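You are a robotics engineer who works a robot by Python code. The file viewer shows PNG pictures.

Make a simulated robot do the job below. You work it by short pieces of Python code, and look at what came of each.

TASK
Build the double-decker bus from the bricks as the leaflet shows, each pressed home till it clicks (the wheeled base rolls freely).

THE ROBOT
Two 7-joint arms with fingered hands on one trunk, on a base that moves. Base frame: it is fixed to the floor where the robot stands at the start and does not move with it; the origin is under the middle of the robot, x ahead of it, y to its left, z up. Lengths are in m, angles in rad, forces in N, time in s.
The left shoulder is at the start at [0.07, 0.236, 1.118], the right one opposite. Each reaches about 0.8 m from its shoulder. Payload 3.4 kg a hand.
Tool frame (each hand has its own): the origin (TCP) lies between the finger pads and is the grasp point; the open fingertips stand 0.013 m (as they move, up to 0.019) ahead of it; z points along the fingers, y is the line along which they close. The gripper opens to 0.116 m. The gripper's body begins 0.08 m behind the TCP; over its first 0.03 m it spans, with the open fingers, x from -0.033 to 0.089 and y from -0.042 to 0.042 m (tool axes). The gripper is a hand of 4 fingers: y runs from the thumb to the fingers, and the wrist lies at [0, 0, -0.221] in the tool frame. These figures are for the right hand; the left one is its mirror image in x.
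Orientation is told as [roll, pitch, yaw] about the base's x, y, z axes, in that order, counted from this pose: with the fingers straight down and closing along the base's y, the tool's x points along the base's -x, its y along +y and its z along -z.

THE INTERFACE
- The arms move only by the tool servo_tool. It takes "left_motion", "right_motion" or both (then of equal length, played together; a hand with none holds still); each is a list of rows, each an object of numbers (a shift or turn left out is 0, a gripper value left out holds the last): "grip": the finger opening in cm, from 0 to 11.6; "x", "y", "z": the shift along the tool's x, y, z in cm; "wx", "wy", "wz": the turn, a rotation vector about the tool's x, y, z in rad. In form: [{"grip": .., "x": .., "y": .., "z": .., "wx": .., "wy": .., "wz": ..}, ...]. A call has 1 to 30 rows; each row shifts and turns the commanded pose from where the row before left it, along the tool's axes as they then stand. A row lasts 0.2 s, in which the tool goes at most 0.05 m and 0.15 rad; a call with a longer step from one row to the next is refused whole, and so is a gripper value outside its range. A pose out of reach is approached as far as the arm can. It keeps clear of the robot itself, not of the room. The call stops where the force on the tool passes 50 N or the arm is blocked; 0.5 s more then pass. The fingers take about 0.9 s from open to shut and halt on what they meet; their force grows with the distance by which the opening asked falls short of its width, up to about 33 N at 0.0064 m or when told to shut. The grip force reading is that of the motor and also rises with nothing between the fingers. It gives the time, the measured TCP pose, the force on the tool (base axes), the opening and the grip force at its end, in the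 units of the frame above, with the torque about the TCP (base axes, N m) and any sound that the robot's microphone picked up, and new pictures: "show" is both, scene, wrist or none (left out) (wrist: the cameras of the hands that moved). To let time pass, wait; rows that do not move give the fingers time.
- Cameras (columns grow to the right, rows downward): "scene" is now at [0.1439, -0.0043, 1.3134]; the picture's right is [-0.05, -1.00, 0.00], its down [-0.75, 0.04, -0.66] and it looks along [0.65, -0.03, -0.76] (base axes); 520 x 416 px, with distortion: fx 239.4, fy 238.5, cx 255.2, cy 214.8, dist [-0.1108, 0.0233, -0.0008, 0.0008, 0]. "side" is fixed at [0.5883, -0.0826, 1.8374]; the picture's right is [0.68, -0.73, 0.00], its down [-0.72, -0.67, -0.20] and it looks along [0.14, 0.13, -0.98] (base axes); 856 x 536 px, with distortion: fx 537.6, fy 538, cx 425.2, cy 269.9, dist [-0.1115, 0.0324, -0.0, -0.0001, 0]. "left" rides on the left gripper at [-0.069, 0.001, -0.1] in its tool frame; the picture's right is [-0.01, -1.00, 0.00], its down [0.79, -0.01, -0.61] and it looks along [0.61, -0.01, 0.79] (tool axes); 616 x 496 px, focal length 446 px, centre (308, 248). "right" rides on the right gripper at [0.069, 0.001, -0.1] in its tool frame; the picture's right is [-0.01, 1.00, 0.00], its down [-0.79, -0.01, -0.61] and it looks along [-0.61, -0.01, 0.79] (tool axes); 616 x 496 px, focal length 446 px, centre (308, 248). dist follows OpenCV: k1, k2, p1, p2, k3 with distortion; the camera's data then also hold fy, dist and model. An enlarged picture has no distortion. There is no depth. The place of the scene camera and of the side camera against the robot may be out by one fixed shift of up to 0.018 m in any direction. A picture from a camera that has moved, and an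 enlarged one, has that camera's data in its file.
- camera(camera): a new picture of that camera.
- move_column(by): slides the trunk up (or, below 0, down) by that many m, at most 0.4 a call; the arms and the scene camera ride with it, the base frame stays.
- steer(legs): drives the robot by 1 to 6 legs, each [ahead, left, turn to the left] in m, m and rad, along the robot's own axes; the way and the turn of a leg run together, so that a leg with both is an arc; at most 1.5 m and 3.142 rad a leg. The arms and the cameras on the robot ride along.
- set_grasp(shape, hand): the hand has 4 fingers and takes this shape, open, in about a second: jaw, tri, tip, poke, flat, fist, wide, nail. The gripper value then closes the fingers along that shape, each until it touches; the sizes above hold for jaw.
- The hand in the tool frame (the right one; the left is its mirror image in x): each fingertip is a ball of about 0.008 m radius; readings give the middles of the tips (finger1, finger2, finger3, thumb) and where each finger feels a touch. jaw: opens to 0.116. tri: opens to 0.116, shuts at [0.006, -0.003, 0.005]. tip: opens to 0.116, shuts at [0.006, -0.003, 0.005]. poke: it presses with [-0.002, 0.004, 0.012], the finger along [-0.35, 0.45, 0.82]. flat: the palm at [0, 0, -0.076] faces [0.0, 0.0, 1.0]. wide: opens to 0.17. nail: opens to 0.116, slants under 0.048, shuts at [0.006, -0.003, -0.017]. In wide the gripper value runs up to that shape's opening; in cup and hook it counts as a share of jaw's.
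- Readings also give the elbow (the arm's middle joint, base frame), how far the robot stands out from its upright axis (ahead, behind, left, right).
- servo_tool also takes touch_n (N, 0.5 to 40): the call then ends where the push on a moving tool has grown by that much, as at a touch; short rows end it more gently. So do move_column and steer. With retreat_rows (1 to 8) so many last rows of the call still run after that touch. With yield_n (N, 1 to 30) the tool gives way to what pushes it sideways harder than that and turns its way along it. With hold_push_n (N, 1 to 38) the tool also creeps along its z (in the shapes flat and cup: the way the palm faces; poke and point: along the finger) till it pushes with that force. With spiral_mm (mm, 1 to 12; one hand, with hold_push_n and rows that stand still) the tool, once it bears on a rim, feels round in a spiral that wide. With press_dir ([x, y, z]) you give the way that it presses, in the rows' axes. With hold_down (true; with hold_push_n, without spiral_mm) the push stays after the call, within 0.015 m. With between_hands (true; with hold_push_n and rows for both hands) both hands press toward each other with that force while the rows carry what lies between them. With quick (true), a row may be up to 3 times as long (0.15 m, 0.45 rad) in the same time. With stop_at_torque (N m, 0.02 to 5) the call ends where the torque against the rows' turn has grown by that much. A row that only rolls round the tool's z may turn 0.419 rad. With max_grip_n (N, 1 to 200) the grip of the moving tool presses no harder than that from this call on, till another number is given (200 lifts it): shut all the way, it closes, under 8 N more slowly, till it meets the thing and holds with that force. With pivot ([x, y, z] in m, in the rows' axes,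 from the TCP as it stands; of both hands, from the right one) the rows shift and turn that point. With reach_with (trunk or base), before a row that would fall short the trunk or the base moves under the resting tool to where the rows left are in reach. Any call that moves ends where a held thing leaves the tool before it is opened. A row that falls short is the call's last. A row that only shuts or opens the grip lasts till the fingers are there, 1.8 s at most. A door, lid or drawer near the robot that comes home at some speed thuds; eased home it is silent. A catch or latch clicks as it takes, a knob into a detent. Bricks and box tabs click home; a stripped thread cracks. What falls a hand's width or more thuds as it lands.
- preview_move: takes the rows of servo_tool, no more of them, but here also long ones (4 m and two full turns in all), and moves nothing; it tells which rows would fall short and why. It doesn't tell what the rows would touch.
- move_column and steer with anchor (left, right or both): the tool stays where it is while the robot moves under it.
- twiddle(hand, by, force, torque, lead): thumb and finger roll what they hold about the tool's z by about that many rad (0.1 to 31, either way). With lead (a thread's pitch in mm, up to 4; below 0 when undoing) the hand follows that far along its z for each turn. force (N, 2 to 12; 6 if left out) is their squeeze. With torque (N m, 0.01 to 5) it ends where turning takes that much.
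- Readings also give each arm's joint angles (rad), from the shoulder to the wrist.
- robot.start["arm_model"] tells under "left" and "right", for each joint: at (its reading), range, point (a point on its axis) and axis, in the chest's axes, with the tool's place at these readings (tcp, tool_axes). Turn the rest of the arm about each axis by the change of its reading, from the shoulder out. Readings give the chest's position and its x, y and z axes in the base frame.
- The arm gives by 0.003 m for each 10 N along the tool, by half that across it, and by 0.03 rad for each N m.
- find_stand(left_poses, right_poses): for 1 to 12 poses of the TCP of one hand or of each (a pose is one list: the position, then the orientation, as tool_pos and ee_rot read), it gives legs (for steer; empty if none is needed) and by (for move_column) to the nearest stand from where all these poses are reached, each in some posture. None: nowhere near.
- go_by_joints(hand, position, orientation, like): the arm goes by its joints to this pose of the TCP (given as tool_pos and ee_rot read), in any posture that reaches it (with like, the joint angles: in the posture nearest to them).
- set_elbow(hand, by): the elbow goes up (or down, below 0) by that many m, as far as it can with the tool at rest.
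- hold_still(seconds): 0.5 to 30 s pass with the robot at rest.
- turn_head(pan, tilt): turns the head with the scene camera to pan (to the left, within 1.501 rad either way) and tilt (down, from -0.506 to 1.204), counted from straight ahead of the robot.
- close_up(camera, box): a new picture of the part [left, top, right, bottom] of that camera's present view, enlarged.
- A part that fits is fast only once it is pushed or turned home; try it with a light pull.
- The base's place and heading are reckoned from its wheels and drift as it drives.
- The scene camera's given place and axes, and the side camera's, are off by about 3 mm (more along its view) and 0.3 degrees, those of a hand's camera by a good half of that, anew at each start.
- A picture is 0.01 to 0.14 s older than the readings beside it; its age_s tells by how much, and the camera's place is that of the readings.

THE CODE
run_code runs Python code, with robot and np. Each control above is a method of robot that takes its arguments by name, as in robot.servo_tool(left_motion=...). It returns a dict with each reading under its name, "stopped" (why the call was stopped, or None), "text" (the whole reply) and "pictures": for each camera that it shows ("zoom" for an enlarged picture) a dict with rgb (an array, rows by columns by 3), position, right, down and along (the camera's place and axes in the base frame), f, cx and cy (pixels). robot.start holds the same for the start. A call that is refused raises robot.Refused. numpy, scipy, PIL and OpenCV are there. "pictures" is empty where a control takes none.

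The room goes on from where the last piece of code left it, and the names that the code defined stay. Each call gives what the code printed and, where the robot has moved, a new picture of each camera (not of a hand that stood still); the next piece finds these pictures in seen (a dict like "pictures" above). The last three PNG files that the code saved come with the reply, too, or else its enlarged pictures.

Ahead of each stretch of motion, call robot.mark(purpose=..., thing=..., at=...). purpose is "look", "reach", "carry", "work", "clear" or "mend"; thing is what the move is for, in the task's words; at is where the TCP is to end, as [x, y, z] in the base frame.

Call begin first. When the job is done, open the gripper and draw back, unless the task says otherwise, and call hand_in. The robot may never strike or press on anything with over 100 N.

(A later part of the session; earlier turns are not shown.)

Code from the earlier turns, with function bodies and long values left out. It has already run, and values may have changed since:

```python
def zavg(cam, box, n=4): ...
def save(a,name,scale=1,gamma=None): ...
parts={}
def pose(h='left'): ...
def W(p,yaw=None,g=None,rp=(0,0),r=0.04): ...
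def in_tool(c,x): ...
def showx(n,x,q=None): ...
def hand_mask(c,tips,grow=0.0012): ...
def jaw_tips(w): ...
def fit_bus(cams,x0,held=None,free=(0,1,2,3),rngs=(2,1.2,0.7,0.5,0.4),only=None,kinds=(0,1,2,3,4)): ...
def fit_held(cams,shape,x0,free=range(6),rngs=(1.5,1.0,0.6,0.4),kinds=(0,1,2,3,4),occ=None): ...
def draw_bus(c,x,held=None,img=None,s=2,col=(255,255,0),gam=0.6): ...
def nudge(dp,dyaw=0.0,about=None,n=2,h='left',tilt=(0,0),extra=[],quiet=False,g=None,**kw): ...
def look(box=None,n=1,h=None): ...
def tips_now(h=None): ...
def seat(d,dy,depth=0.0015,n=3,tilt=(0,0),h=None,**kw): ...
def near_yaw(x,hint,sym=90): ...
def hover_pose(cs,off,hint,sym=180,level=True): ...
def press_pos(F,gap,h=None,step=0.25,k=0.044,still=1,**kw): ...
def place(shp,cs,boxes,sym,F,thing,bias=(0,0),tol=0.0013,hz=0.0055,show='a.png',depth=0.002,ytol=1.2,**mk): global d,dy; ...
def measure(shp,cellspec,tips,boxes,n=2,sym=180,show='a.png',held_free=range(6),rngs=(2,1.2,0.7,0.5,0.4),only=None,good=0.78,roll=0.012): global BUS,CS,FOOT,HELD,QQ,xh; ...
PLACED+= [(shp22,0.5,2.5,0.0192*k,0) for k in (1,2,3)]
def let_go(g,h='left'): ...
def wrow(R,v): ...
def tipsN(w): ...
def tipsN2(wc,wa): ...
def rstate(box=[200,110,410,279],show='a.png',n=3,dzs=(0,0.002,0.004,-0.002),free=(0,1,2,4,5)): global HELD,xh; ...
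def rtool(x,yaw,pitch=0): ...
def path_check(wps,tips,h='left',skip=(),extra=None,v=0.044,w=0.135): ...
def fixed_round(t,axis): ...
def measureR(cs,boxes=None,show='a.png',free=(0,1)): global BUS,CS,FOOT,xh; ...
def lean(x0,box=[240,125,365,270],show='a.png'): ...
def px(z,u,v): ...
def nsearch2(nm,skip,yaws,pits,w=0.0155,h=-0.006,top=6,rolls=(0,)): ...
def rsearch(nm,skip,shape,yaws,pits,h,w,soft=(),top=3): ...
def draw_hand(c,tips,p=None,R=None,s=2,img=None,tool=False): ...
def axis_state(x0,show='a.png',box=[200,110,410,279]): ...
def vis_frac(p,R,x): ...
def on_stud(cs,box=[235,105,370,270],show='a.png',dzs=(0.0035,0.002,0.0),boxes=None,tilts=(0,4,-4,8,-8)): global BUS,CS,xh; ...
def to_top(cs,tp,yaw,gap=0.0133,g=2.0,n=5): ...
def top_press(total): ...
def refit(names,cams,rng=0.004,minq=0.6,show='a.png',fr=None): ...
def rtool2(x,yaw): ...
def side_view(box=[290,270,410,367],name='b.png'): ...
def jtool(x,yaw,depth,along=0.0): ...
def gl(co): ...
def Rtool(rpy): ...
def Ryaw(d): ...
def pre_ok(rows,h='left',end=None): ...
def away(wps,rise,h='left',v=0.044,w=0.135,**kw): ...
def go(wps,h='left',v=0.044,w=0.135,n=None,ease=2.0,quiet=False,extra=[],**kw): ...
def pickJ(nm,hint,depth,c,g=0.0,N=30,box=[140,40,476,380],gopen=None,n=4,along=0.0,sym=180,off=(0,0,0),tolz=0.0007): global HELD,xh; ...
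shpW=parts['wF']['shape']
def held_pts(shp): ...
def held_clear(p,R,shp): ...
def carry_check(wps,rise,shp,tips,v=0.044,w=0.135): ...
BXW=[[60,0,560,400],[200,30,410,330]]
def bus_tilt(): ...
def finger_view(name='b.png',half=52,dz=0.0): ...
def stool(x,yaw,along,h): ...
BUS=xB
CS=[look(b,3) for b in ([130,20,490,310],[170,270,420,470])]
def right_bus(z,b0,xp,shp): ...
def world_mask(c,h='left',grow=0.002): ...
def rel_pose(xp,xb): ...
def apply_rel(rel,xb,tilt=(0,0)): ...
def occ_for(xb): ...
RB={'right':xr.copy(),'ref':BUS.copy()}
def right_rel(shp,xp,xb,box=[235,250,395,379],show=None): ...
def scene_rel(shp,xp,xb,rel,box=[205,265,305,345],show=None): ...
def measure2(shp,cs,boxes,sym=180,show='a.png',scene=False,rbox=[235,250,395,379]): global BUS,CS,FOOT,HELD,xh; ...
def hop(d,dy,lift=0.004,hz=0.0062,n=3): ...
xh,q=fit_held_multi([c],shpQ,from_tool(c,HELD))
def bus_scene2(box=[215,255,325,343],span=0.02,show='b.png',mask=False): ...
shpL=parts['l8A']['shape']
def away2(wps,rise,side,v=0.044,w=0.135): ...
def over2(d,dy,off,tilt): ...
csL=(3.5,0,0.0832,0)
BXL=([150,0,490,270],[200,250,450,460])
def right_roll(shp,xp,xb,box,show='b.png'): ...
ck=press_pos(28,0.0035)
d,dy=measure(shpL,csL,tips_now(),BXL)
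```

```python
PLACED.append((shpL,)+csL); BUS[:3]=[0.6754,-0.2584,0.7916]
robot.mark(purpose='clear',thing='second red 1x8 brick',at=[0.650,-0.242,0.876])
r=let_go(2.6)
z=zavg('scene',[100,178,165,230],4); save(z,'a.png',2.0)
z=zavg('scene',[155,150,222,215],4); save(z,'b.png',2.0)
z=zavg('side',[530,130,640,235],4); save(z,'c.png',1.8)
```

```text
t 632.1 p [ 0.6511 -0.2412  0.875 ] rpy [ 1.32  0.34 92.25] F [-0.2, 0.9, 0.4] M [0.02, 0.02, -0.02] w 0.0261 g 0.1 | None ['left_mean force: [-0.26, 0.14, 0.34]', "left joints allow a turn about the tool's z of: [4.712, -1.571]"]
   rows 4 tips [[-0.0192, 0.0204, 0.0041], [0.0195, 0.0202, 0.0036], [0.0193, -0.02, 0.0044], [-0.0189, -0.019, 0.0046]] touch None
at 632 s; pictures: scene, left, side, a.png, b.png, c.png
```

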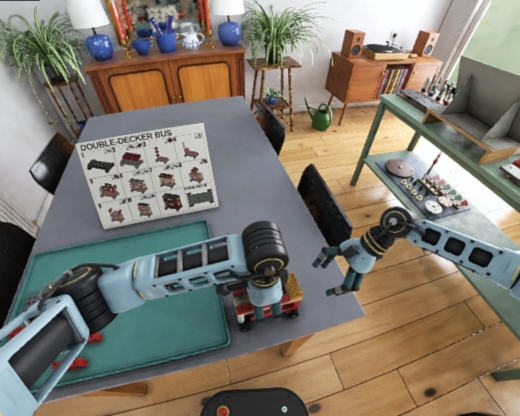

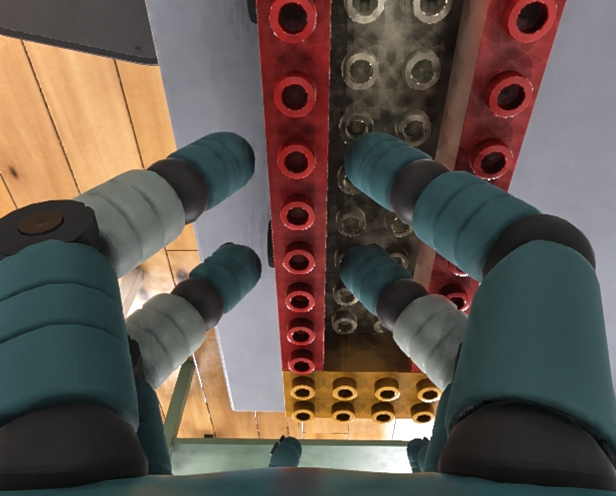

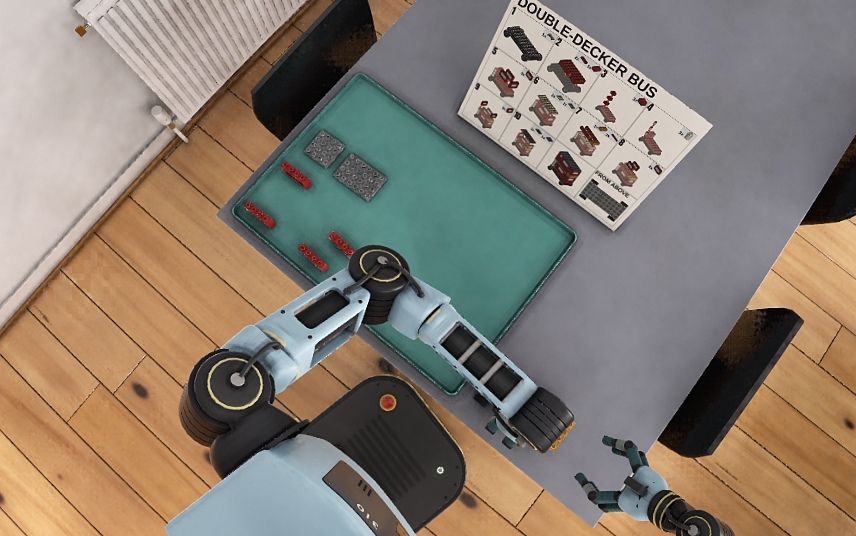

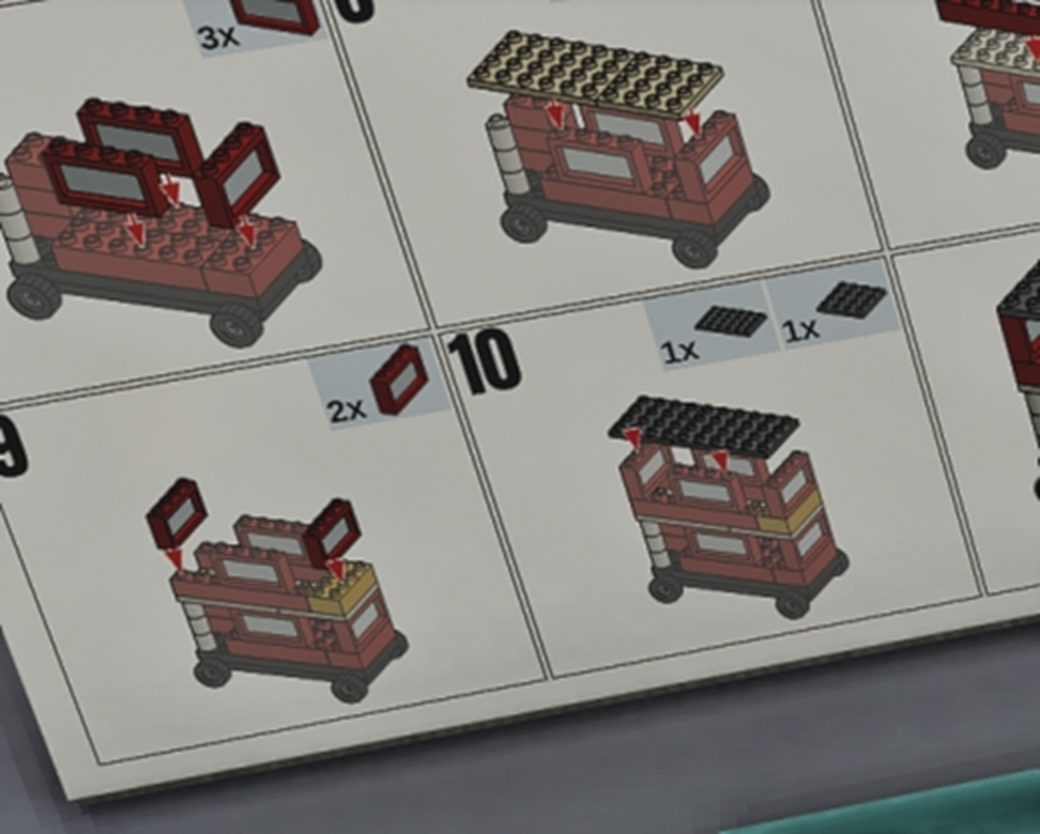

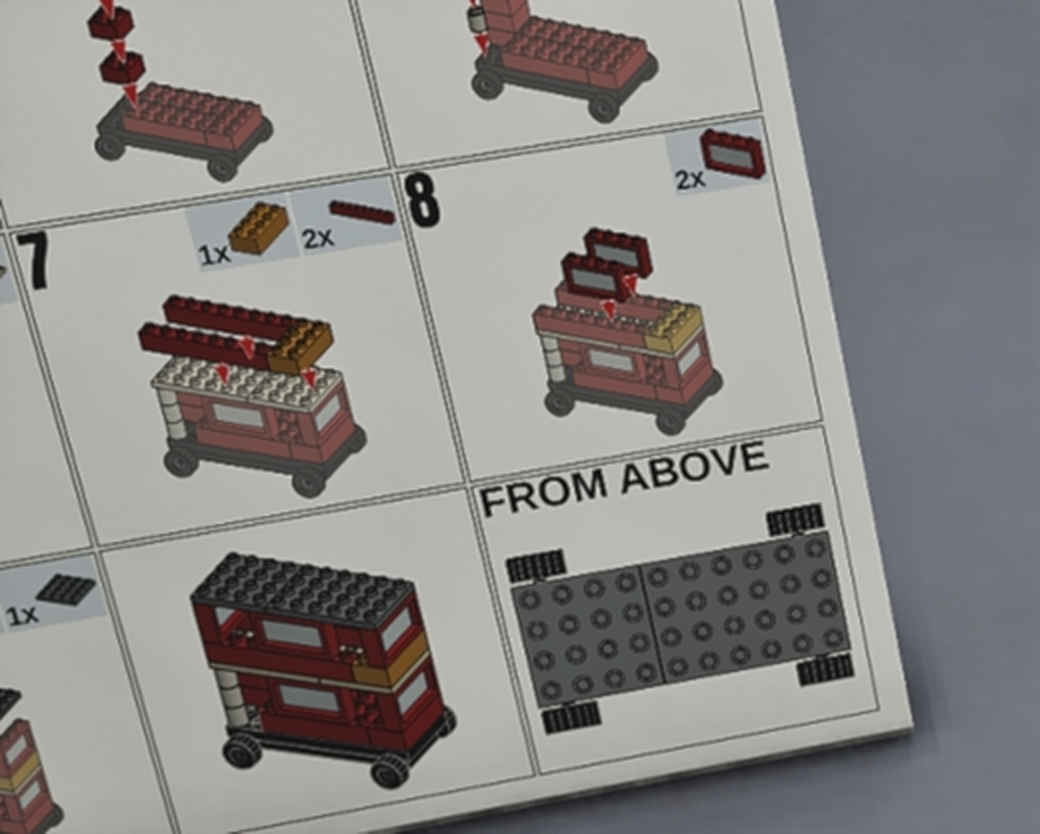

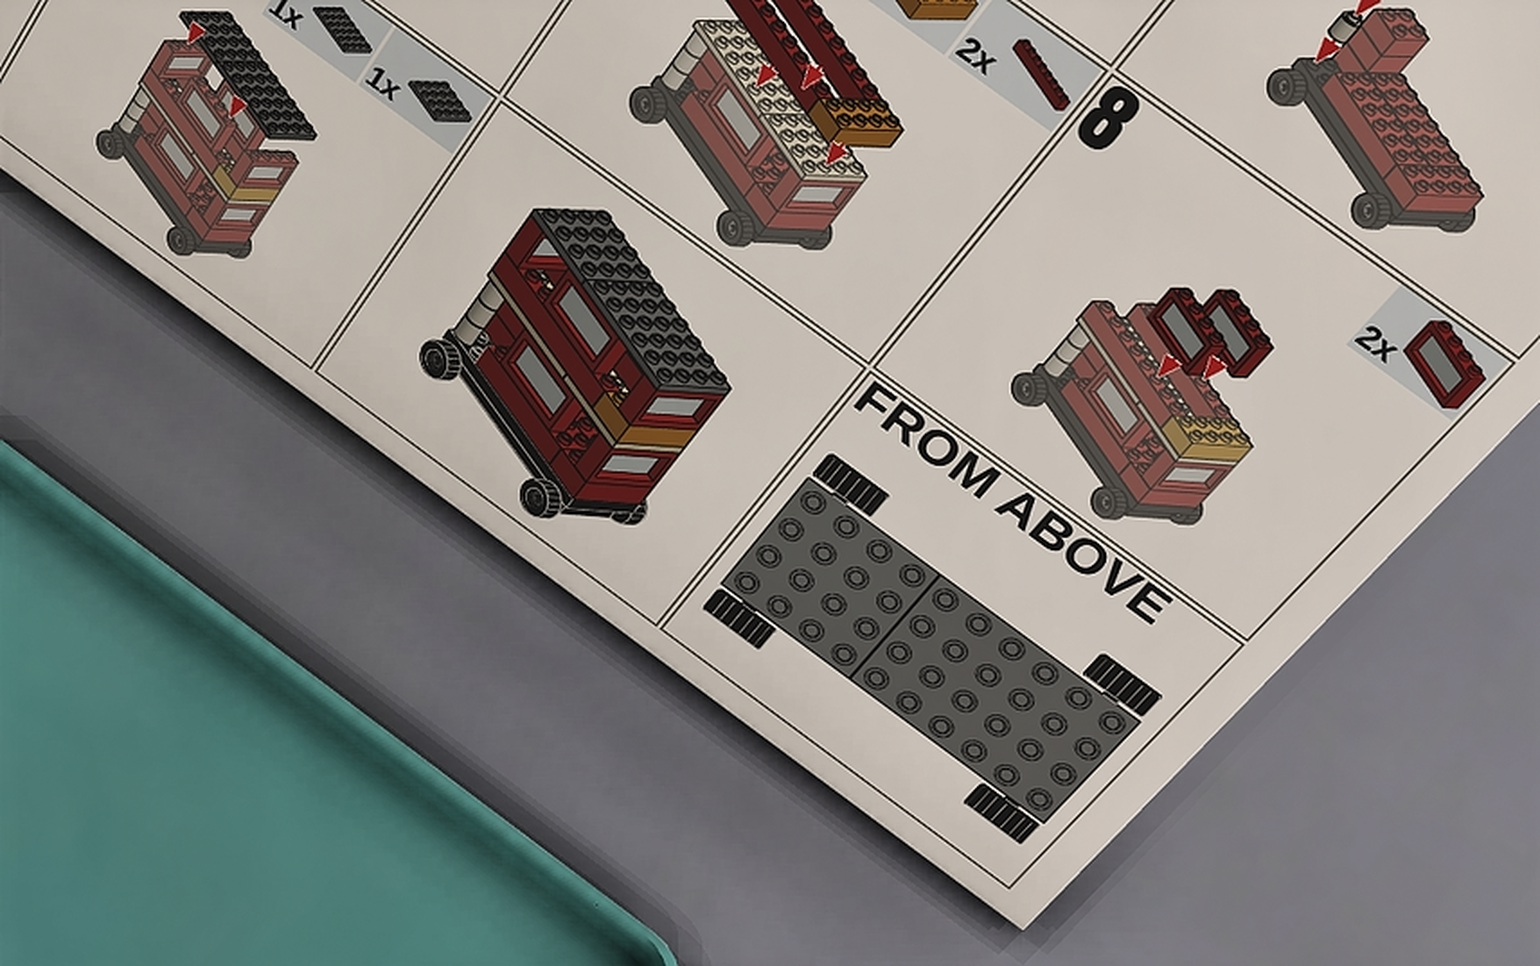

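```python
def fetch_window(nm,thing,rise,via,hint=94,side=None):
    x=parts[nm]['x']; yw=near_yaw(x,hint,180); pg,Rg=jtool(x,yw,0.003)
    robot.mark(purpose='reach',thing=thing,at=list(map(float,pg)))
    wps=via+[W(pg+[0,-0.03,0.055],yaw=yw,g=3.0,r=0.03),W(pg+[0,0,0.030],yaw=yw,g=3.0)]
    carry_check(wps,rise,None,jaw_tips(0.03))
    if side is None: away(wps,rise)
    else: away2(wps,rise,side)
    cz=look([190,20,410,290],3); cz['mask']=hand_mask(cz,tips_now()); refit([nm],[cz],fr=(0,1,2,3),show='b.png')
    xs=bus_scene2(span=0.008,show=None,box=[215,240,335,336])
    pickJ(nm,hint,0.003,cz)
fetch_window('wC','first upper side window',0.027,[W([0.655,-0.10,0.90],yaw=92,g=3.0,r=0.05)]); print(BXW)
```

```text
rows 13 part [] hand [(14.5, 'bus17', 2), (21.7, 'wC', 12), (24.5, 'bus16', 3)]
t 636.8 p [0.6681 0.2126 0.8339] rpy [-1.10e-01  6.00e-02  9.03e+01] F [0.2, -0.6, 0.1] M [-0.01, -0.01, 0.01] w 0.0294 g 0.1 | None ["left joints allow a turn about the tool's z of: [3.665, -2.269]"]
   err mm [-1.33 -0.31 -0.32] rows 17
wC [667.75 213.09 803.43] yaw -89.84 tilt 0.00 0.00 {'n': 352, 'inl': 0.92, 'med': 0.057, 'sd': [0.04, 0.11, 0.22, 0.09]}
    moved [-1.7  0.2  1.2]
bus scene [ 675.39 -261.04  788.5 ] yaw -86.70 tilt 0.00 0.00 {'n': 2098, 'inl': 0.53, 'med': 0.177, 'sd': [0.02, 0.02, 0.02]}
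bus scene [ 675.79 -266.52  788.5 ] yaw -86.61 tilt 0.00 0.00 {'n': 1711, 'inl': 0.34, 'med': 0.237, 'sd': [0.02, 0.03, 0.03]}
bus scene [ 675.96 -269.85  788.5 ] yaw -86.66 tilt 0.00 0.00 {'n': 1613, 'inl': 0.27, 'med': 0.299, 'sd': [0.02, 0.03, 0.03]}
move [  0.5   0.5 -28.3] [-0.14 -0.03 -0.1 ]
t 638.1 p [0.6689 0.212  0.8049] rpy [-1.10e-01  6.00e-02  9.03e+01] F [0.2, 0.0, -0.6] M [0.01, 0.03, -0.03] w 0.0294 g 0.0 | None ["left joints allow a turn about the tool's z of: [3.665, -2.269]"]
wC [669.26 212.73 802.4 ] yaw -90.03 tilt 0.00 0.00 {'n': 350, 'inl': 0.9, 'med': 0.067, 'sd': [0.04, 0.12, 0.2, 0.1]}
left to go (tool) [-0.14  0.13  0.04]
t 639.6 p [0.6688 0.2125 0.8054] rpy [6.000e-02 5.200e-01 9.041e+01] F [0.2, 0.3, -0.3] M [0.04, -0.01, -0.02] w 0.0121 g 30.2 | None ['left_mean force: [0.09, -0.09, 0.18]', 'left_touch: [[-0.018, 0.0087, 0.0053], [0.0194, 0.0097, 0.0034], [0.0177, -0.0054, 0.0043], [-0.0178, -0.0075, 0.0041]]', "left joints allow a turn about the tool's z of: [3.665, -2.269]"]
[[-0.0194, 0.0129, 0.0047], [0.019, 0.014, 0.0042], [0.0186, -0.0118, 0.0035], [-0.0176, -0.0117, 0.0039]]
held [666.03 212.88 804.44] yaw -90.87 tilt -0.13 -1.48 {'n': 280, 'inl': 0.91, 'med': 0.061, 'sd': [0.04, 0.12, 0.19, 0.13, 0.15, 0.23]}
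in hand [-0.61  0.95  1.39] [ 0.007  0.027 -1.   ]
[[60, 0, 560, 400], [200, 30, 410, 330]]
at 640 s; pictures: scene, left, side, b.png, a.png
```

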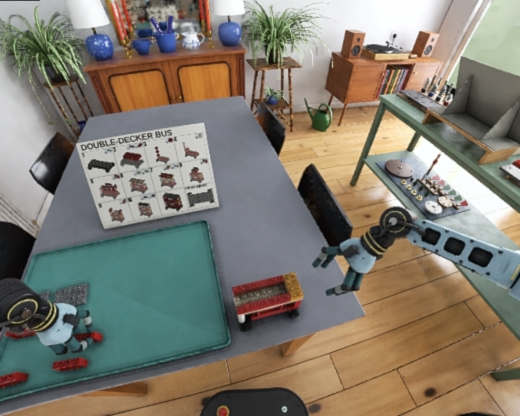

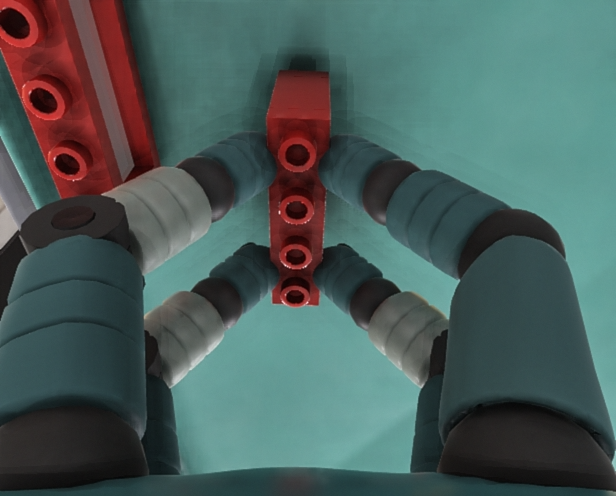

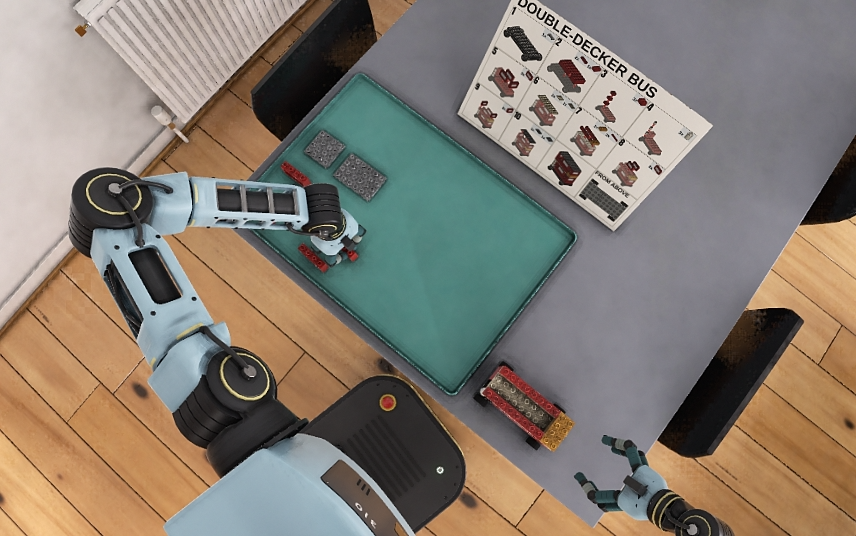

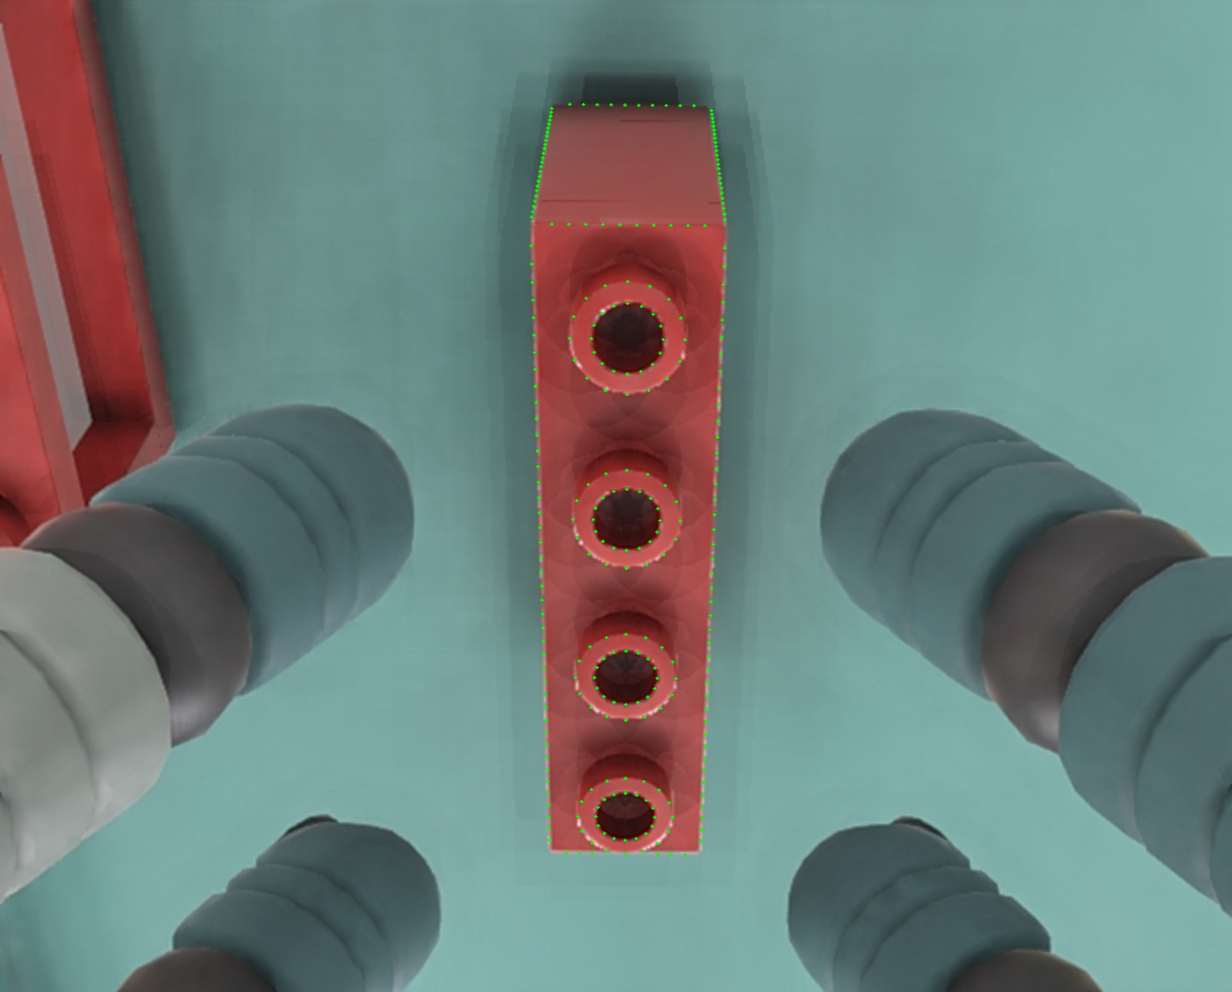

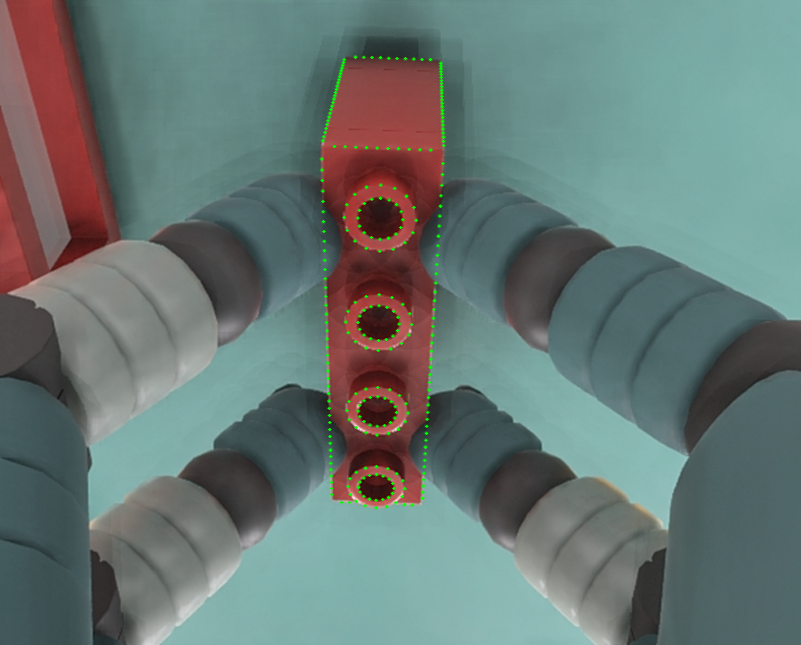

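```python
csW=(4.5,3,0.1216,0)
pt,e=hover_pose(csW,(0,0,0.012),94); print(pt,e)
robot.mark(purpose='carry',thing='first upper side window',at=list(map(float,pt)))
wps=[W([0.68,0.10,0.90],yaw=92,r=0.06),W(pt+[-0.005,0.13,0.012],yaw=e[2],rp=e[:2],r=0.05),W(pt,yaw=e[2],rp=e[:2])]
carry_check(wps,0.03,shpW,tips_now())
away(wps,0.03); print(tips_now())
d,dy=measure(shpW,csW,tips_now(),BXW)
z=side_view([190,300,430,494])
```

```text
[ 0.70038574 -0.25749443  0.92657112] [ 1.53680255  0.39265675 94.51256962]
rows 14 part [(7.9, 'bus16', 13), (41.0, 'wD', 0)] hand [(36.1, 'bus16', 13), (39.6, 'wD', 0)]
t 644.4 p [ 0.6995 -0.2571  0.9251] rpy [ 1.32  0.46 94.19] F [-0.1, 0.4, -0.2] M [-0.01, -0.05, -0.01] w 0.012 g 30.0 | None ['left_touch: [[-0.0183, 0.0077, 0.0055], [0.0184, 0.009, 0.0042], [0.0187, -0.0069, 0.0037], [-0.0195, -0.0073, 0.0042]]', "left joints allow a turn about the tool's z of: [4.538, -1.571]"]
   err mm [-0.89  0.39 -1.47] rows 18
[[-0.0194, 0.0129, 0.0047], [0.02, 0.0135, 0.0044], [0.0186, -0.0118, 0.0035], [-0.0196, -0.0109, 0.0048]]
held [ 699.07 -258.24  923.37] yaw -86.47 tilt -0.06 0.07 {'n': 547, 'inl': 0.92, 'med': 0.06, 'sd': [0.03, 0.09, 0.14, 0.1, 0.12, 0.15]}
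bus  [ 674.49 -258.97  791.39] yaw -86.73 tilt 0.00 0.00 {'n': 847, 'inl': 0.86, 'med': 0.088, 'sd': [0.04, 0.05, 0.12, 0.05]}
FOOT off along/across/up [ 0.71  0.54 10.38] yaw 0.26 in hand [-0.64  0.81  1.57]
at 644 s; pictures: scene, left, side, a.png, b.png
```

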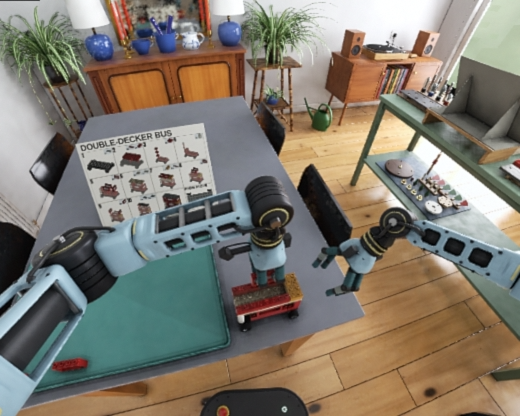

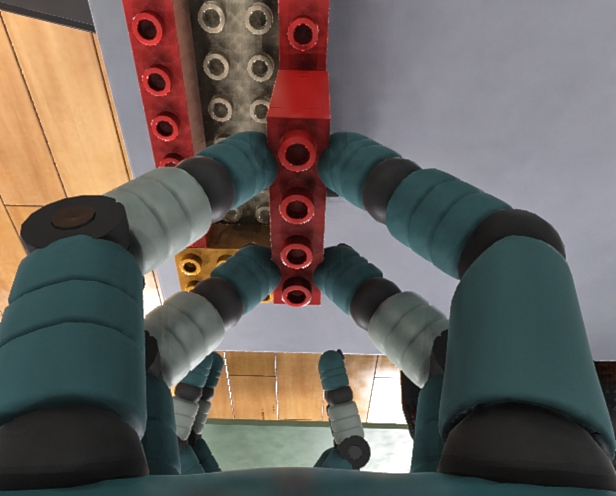

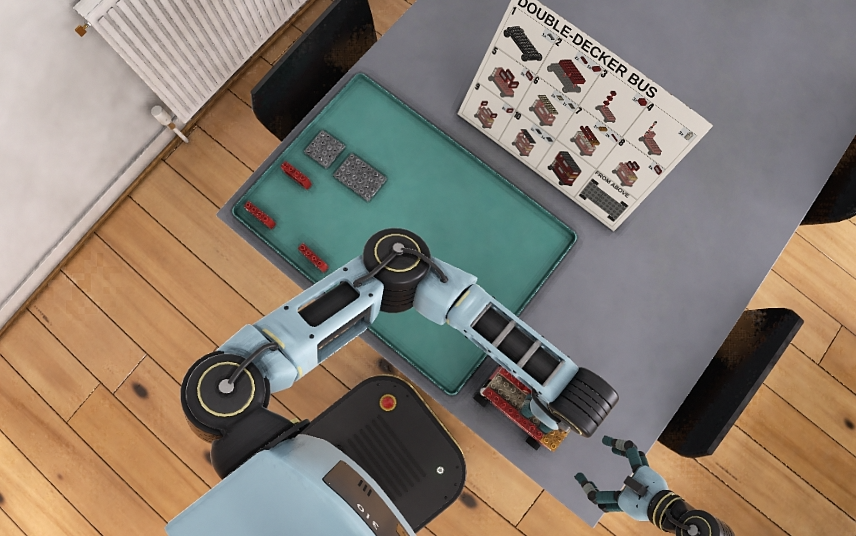

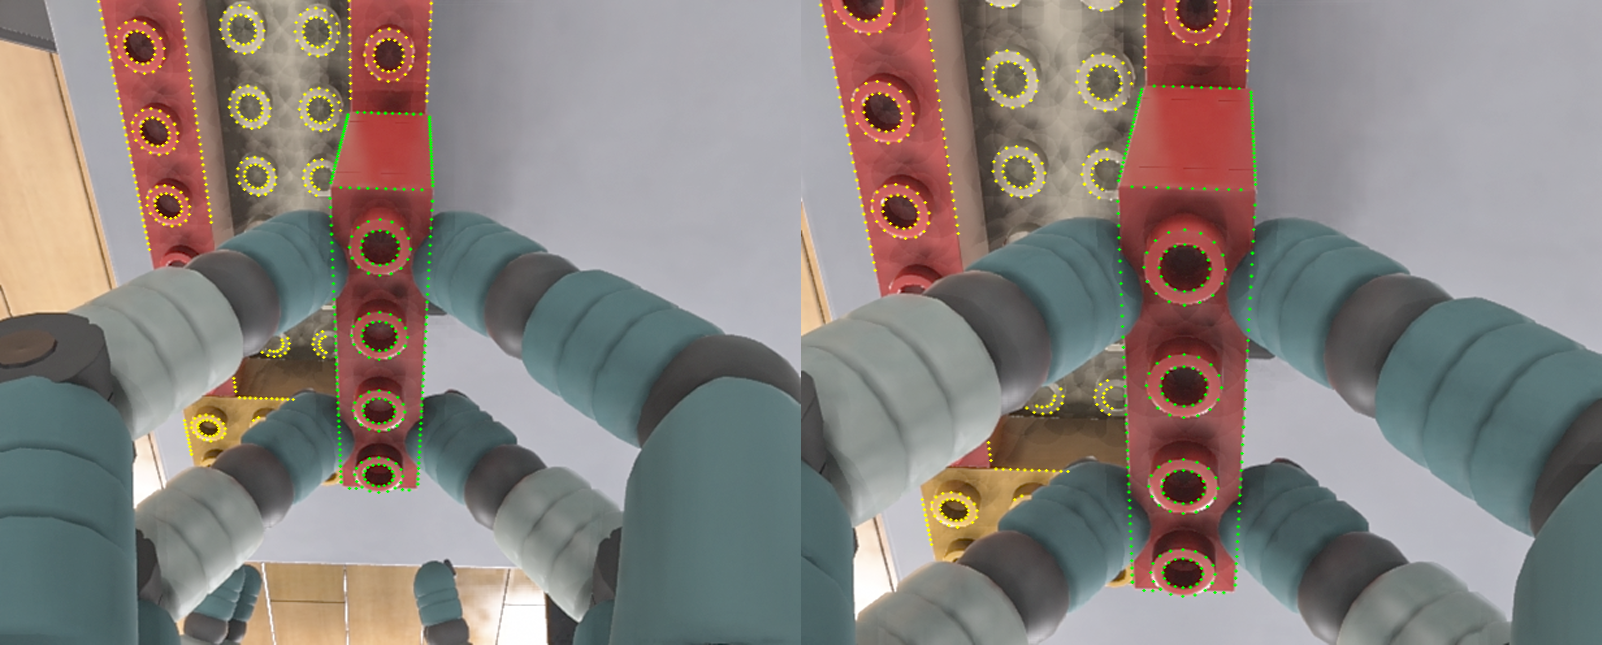

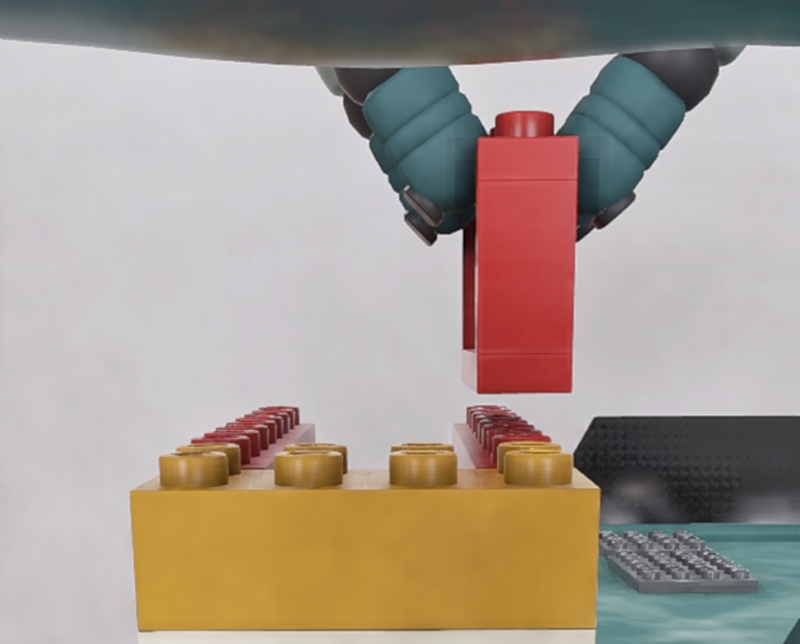

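```python
ck=place(shpW,csW,BXW,180,12,'first upper side window',tol=0.0009); print(ck)
z=side_view([190,300,430,494])
```

```text
t 645.2 p [ 0.6991 -0.257   0.9207] rpy [ 1.09  0.29 94.14] F [-0.1, -0.2, -1.2] M [0.03, 0.04, 0.01] w 0.012 g 30.3 | None ['left_touch: [[-0.0178, 0.0077, 0.0046], [0.0182, 0.0092, 0.0046], [0.0181, -0.0071, 0.0039], [-0.0178, -0.0078, 0.0038]]', "left joints allow a turn about the tool's z of: [4.538, -1.571]"]
held [ 698.99 -256.72  919.17] yaw -86.77 tilt -0.05 0.13 {'n': 554, 'inl': 0.93, 'med': 0.056, 'sd': [0.03, 0.09, 0.13, 0.1, 0.11, 0.14]}
bus  [ 674.99 -258.42  792.15] yaw -86.65 tilt 0.00 0.00 {'n': 924, 'inl': 0.86, 'med': 0.091, 'sd': [0.04, 0.05, 0.11, 0.05]}
FOOT off along/across/up [-0.26 -0.03  5.42] yaw -0.12 in hand [-0.42  0.75  1.58]
t 646.3 p [ 0.699  -0.2574  0.9175] rpy [ 1.26  0.46 94.19] F [0.5, -0.2, 2.4] M [0.01, -0.01, -0.02] w 0.012 g 30.5 | None ['left_touch: [[-0.0183, 0.0084, 0.0043], [0.0191, 0.0091, 0.0044], [0.017, -0.0077, 0.0042], [-0.0176, -0.0071, 0.0035]]', "left joints allow a turn about the tool's z of: [4.538, -1.571]"]
held [ 697.98 -256.92  915.78] yaw -86.73 tilt -0.13 0.04 {'n': 556, 'inl': 0.92, 'med': 0.057, 'sd': [0.03, 0.09, 0.14, 0.1, 0.11, 0.14]}
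bus  [ 674.16 -258.18  790.77] yaw -86.63 tilt 0.00 0.00 {'n': 947, 'inl': 0.84, 'med': 0.091, 'sd': [0.03, 0.05, 0.11, 0.04]}
FOOT off along/across/up [ 0.23 -0.18  3.41] yaw -0.1 in hand [-0.41  0.75  1.47]
t 647.4 p [ 0.6997 -0.2572  0.914 ] rpy [ 1.15  0.57 94.19] F [1.8, -0.5, 12.5] M [0.03, -0.02, -0.03] w 0.0121 g 30.0 | None ['left_touch: [[-0.0184, 0.0083, 0.0044], [0.0186, 0.0091, 0.0036], [0.0177, -0.0072, 0.0039], [-0.0185, -0.0074, 0.0042]]', "left joints allow a turn about the tool's z of: [4.538, -1.571]", 'heard: click']
held [ 698.77 -258.68  912.94] yaw -86.77 tilt -0.45 -0.22 {'n': 534, 'inl': 0.94, 'med': 0.053, 'sd': [0.03, 0.13, 0.19, 0.09, 0.18, 0.14]}
bus  [ 675.14 -259.83  791.69] yaw -86.72 tilt 0.00 0.00 {'n': 1005, 'inl': 0.84, 'med': 0.086, 'sd': [0.03, 0.05, 0.1, 0.04]}
FOOT off along/across/up [ 0.51 -0.22 -0.35] yaw -0.06 in hand [-0.27  0.73  1.13]
click True [[-0.0194, 0.0129, 0.0047], [0.02, 0.0135, 0.0044], [0.0186, -0.0118, 0.0035], [-0.0179, -0.012, 0.0039]]
True
at 647 s; pictures: scene, left, side, a.png, b.png
```

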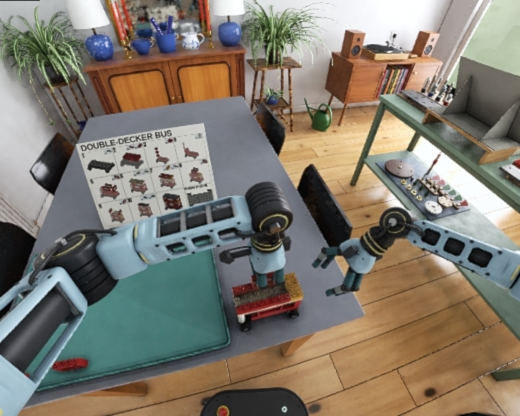

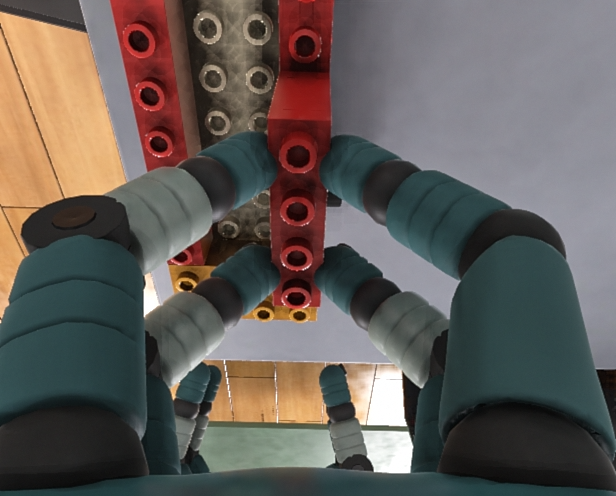

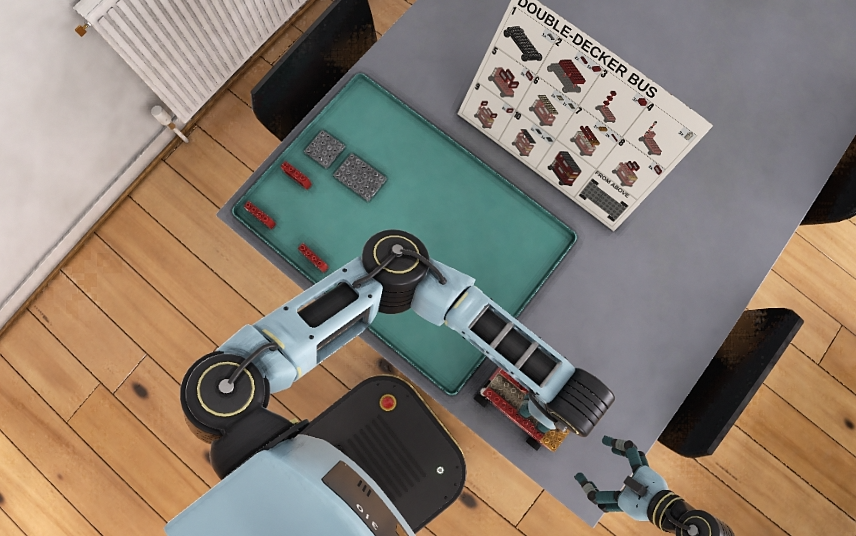

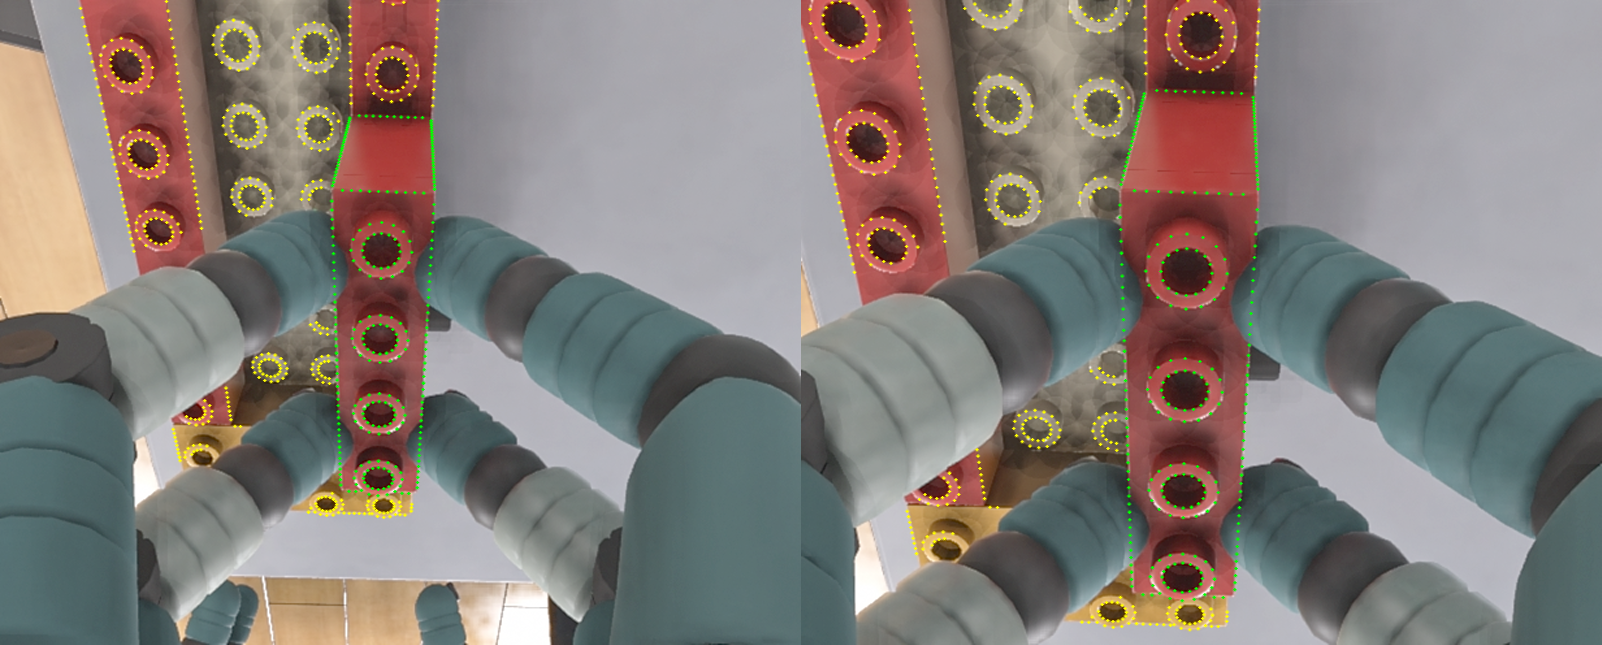

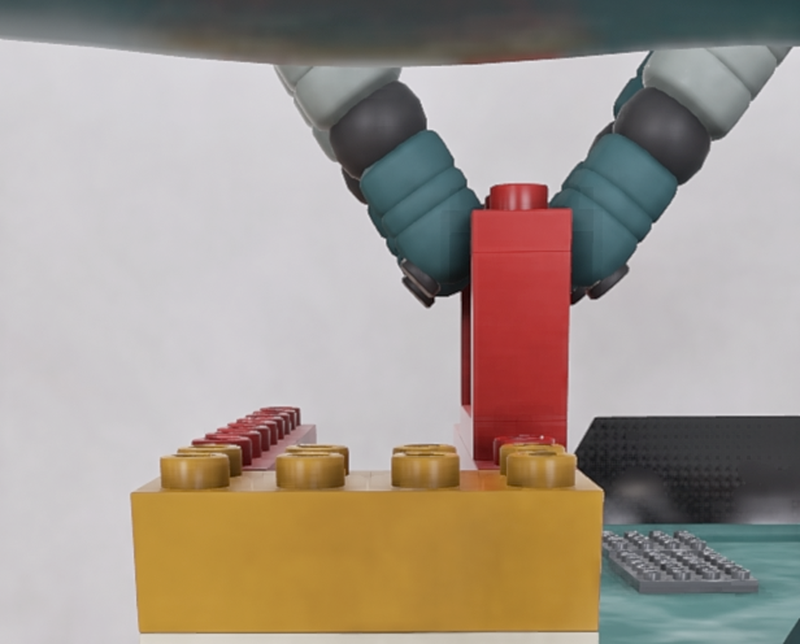

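```python
PLACED.append((shpW,)+csW); BUS[:3]=[0.6751,-0.2588,0.7916]
robot.mark(purpose='clear',thing='first upper side window',at=[0.699,-0.257,0.915])
r=let_go(3.0)
```

```text
t 649.0 p [ 0.7003 -0.2579  0.9147] rpy [ 1.15  0.34 94.25] F [0.2, -0.2, -0.3] M [-0.01, 0.01, -0.01] w 0.0322 g 0.1 | None ['left_mean force: [0.52, -0.06, 1.61]', "left joints allow a turn about the tool's z of: [4.538, -1.571]"]
   rows 4 tips [[-0.0193, 0.023, 0.0046], [0.0187, 0.0235, 0.0049], [0.0193, -0.0227, 0.0044], [-0.018, -0.0226, 0.0038]] touch None
at 649 s; pictures: scene, left, side
```

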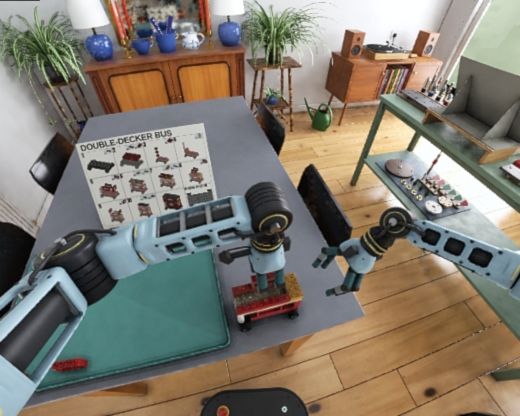

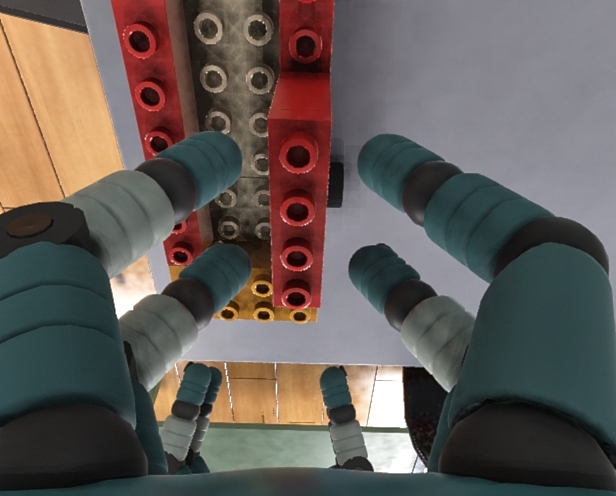

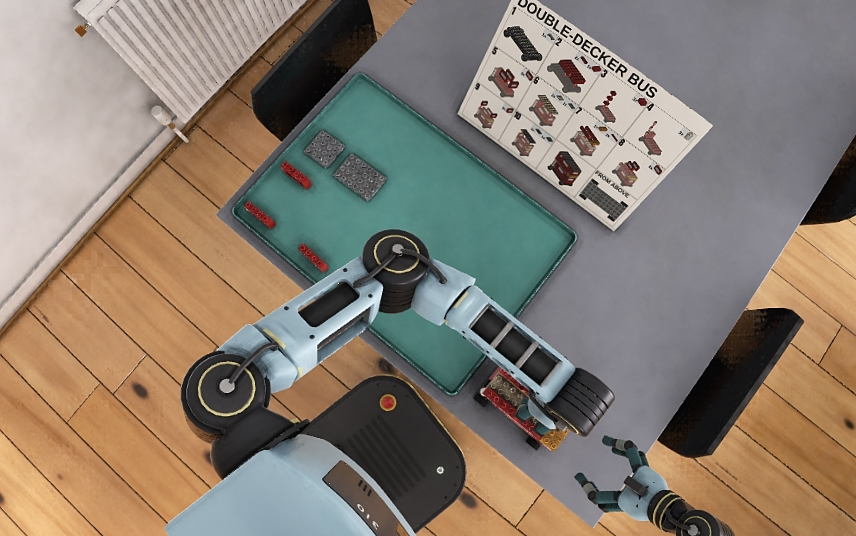

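```python
fetch_window('wD','second upper side window',0.027,[W([0.68,-0.13,0.94],yaw=93,g=3.0,r=0.05)])
```

```text
rows 14 part [] hand [(16.1, 'bus18', 1), (21.7, 'wD', 13), (49.3, 'bus16', 3)]
t 653.8 p [0.6109 0.2384 0.8365] rpy [ 0.52 -0.17 91.9 ] F [-0.2, -0.1, 0.5] M [0.0, 0.0, 0.03] w 0.0296 g 0.1 | None ["left joints allow a turn about the tool's z of: [3.665, -2.443]"]
   err mm [-0.43 -0.74  2.2 ] rows 18
wD [609.4  240.42 802.27] yaw -88.54 tilt 0.00 0.00 {'n': 354, 'inl': 0.93, 'med': 0.062, 'sd': [0.04, 0.12, 0.23, 0.1]}
    moved [-1.9  1.3 -0. ]
bus scene [ 675.3  -261.14  788.5 ] yaw -86.69 tilt 0.00 0.00 {'n': 2163, 'inl': 0.5, 'med': 0.193, 'sd': [0.02, 0.02, 0.02]}
bus scene [ 675.74 -266.57  788.5 ] yaw -86.62 tilt 0.00 0.00 {'n': 1754, 'inl': 0.33, 'med': 0.245, 'sd': [0.02, 0.03, 0.03]}
bus scene [ 674.96 -254.05  788.5 ] yaw -86.55 tilt 0.00 0.00 {'n': 1686, 'inl': 0.27, 'med': 0.302, 'sd': [0.02, 0.03, 0.03]}
move [ -0.3   1.  -31.2] [-0.2  -0.41 -0.39]
t 655.0 p [0.6087 0.2405 0.8037] rpy [ 0.    0.   91.33] F [0.2, -0.4, 0.3] M [0.0, -0.04, -0.01] w 0.0296 g 0.1 | None ["left joints allow a turn about the tool's z of: [3.665, -2.269]"]
wD [609.15 240.36 803.45] yaw -88.52 tilt 0.00 0.00 {'n': 350, 'inl': 0.93, 'med': 0.068, 'sd': [0.04, 0.11, 0.18, 0.1]}
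left to go (tool) [ 0.05 -0.82 -0.35]
t 656.5 p [0.6089 0.2407 0.8037] rpy [ 0.    0.   91.33] F [0.1, 0.0, 0.3] M [0.03, 0.0, 0.01] w 0.0102 g 30.0 | None ['left_mean force: [0.06, 0.28, 0.41]', 'left_touch: [[-0.0186, 0.0095, 0.0038], [0.0179, 0.0061, 0.0044], [0.0186, -0.0087, 0.0045], [-0.0178, -0.0062, 0.0039]]', "left joints allow a turn about the tool's z of: [3.665, -2.269]"]
[[-0.019, 0.0145, 0.0045], [0.0198, 0.0125, 0.0052], [0.0187, -0.0128, 0.004], [-0.0179, -0.0108, 0.004]]
held [607.59 240.36 804.45] yaw -85.24 tilt 0.62 -1.68 {'n': 303, 'inl': 0.91, 'med': 0.071, 'sd': [0.04, 0.14, 0.21, 0.12, 0.18, 0.14]}
in hand [0.24 0.8  0.63] [ 0.008  0.03  -1.   ]
at 657 s; pictures: scene, left, side, b.png, a.png
```

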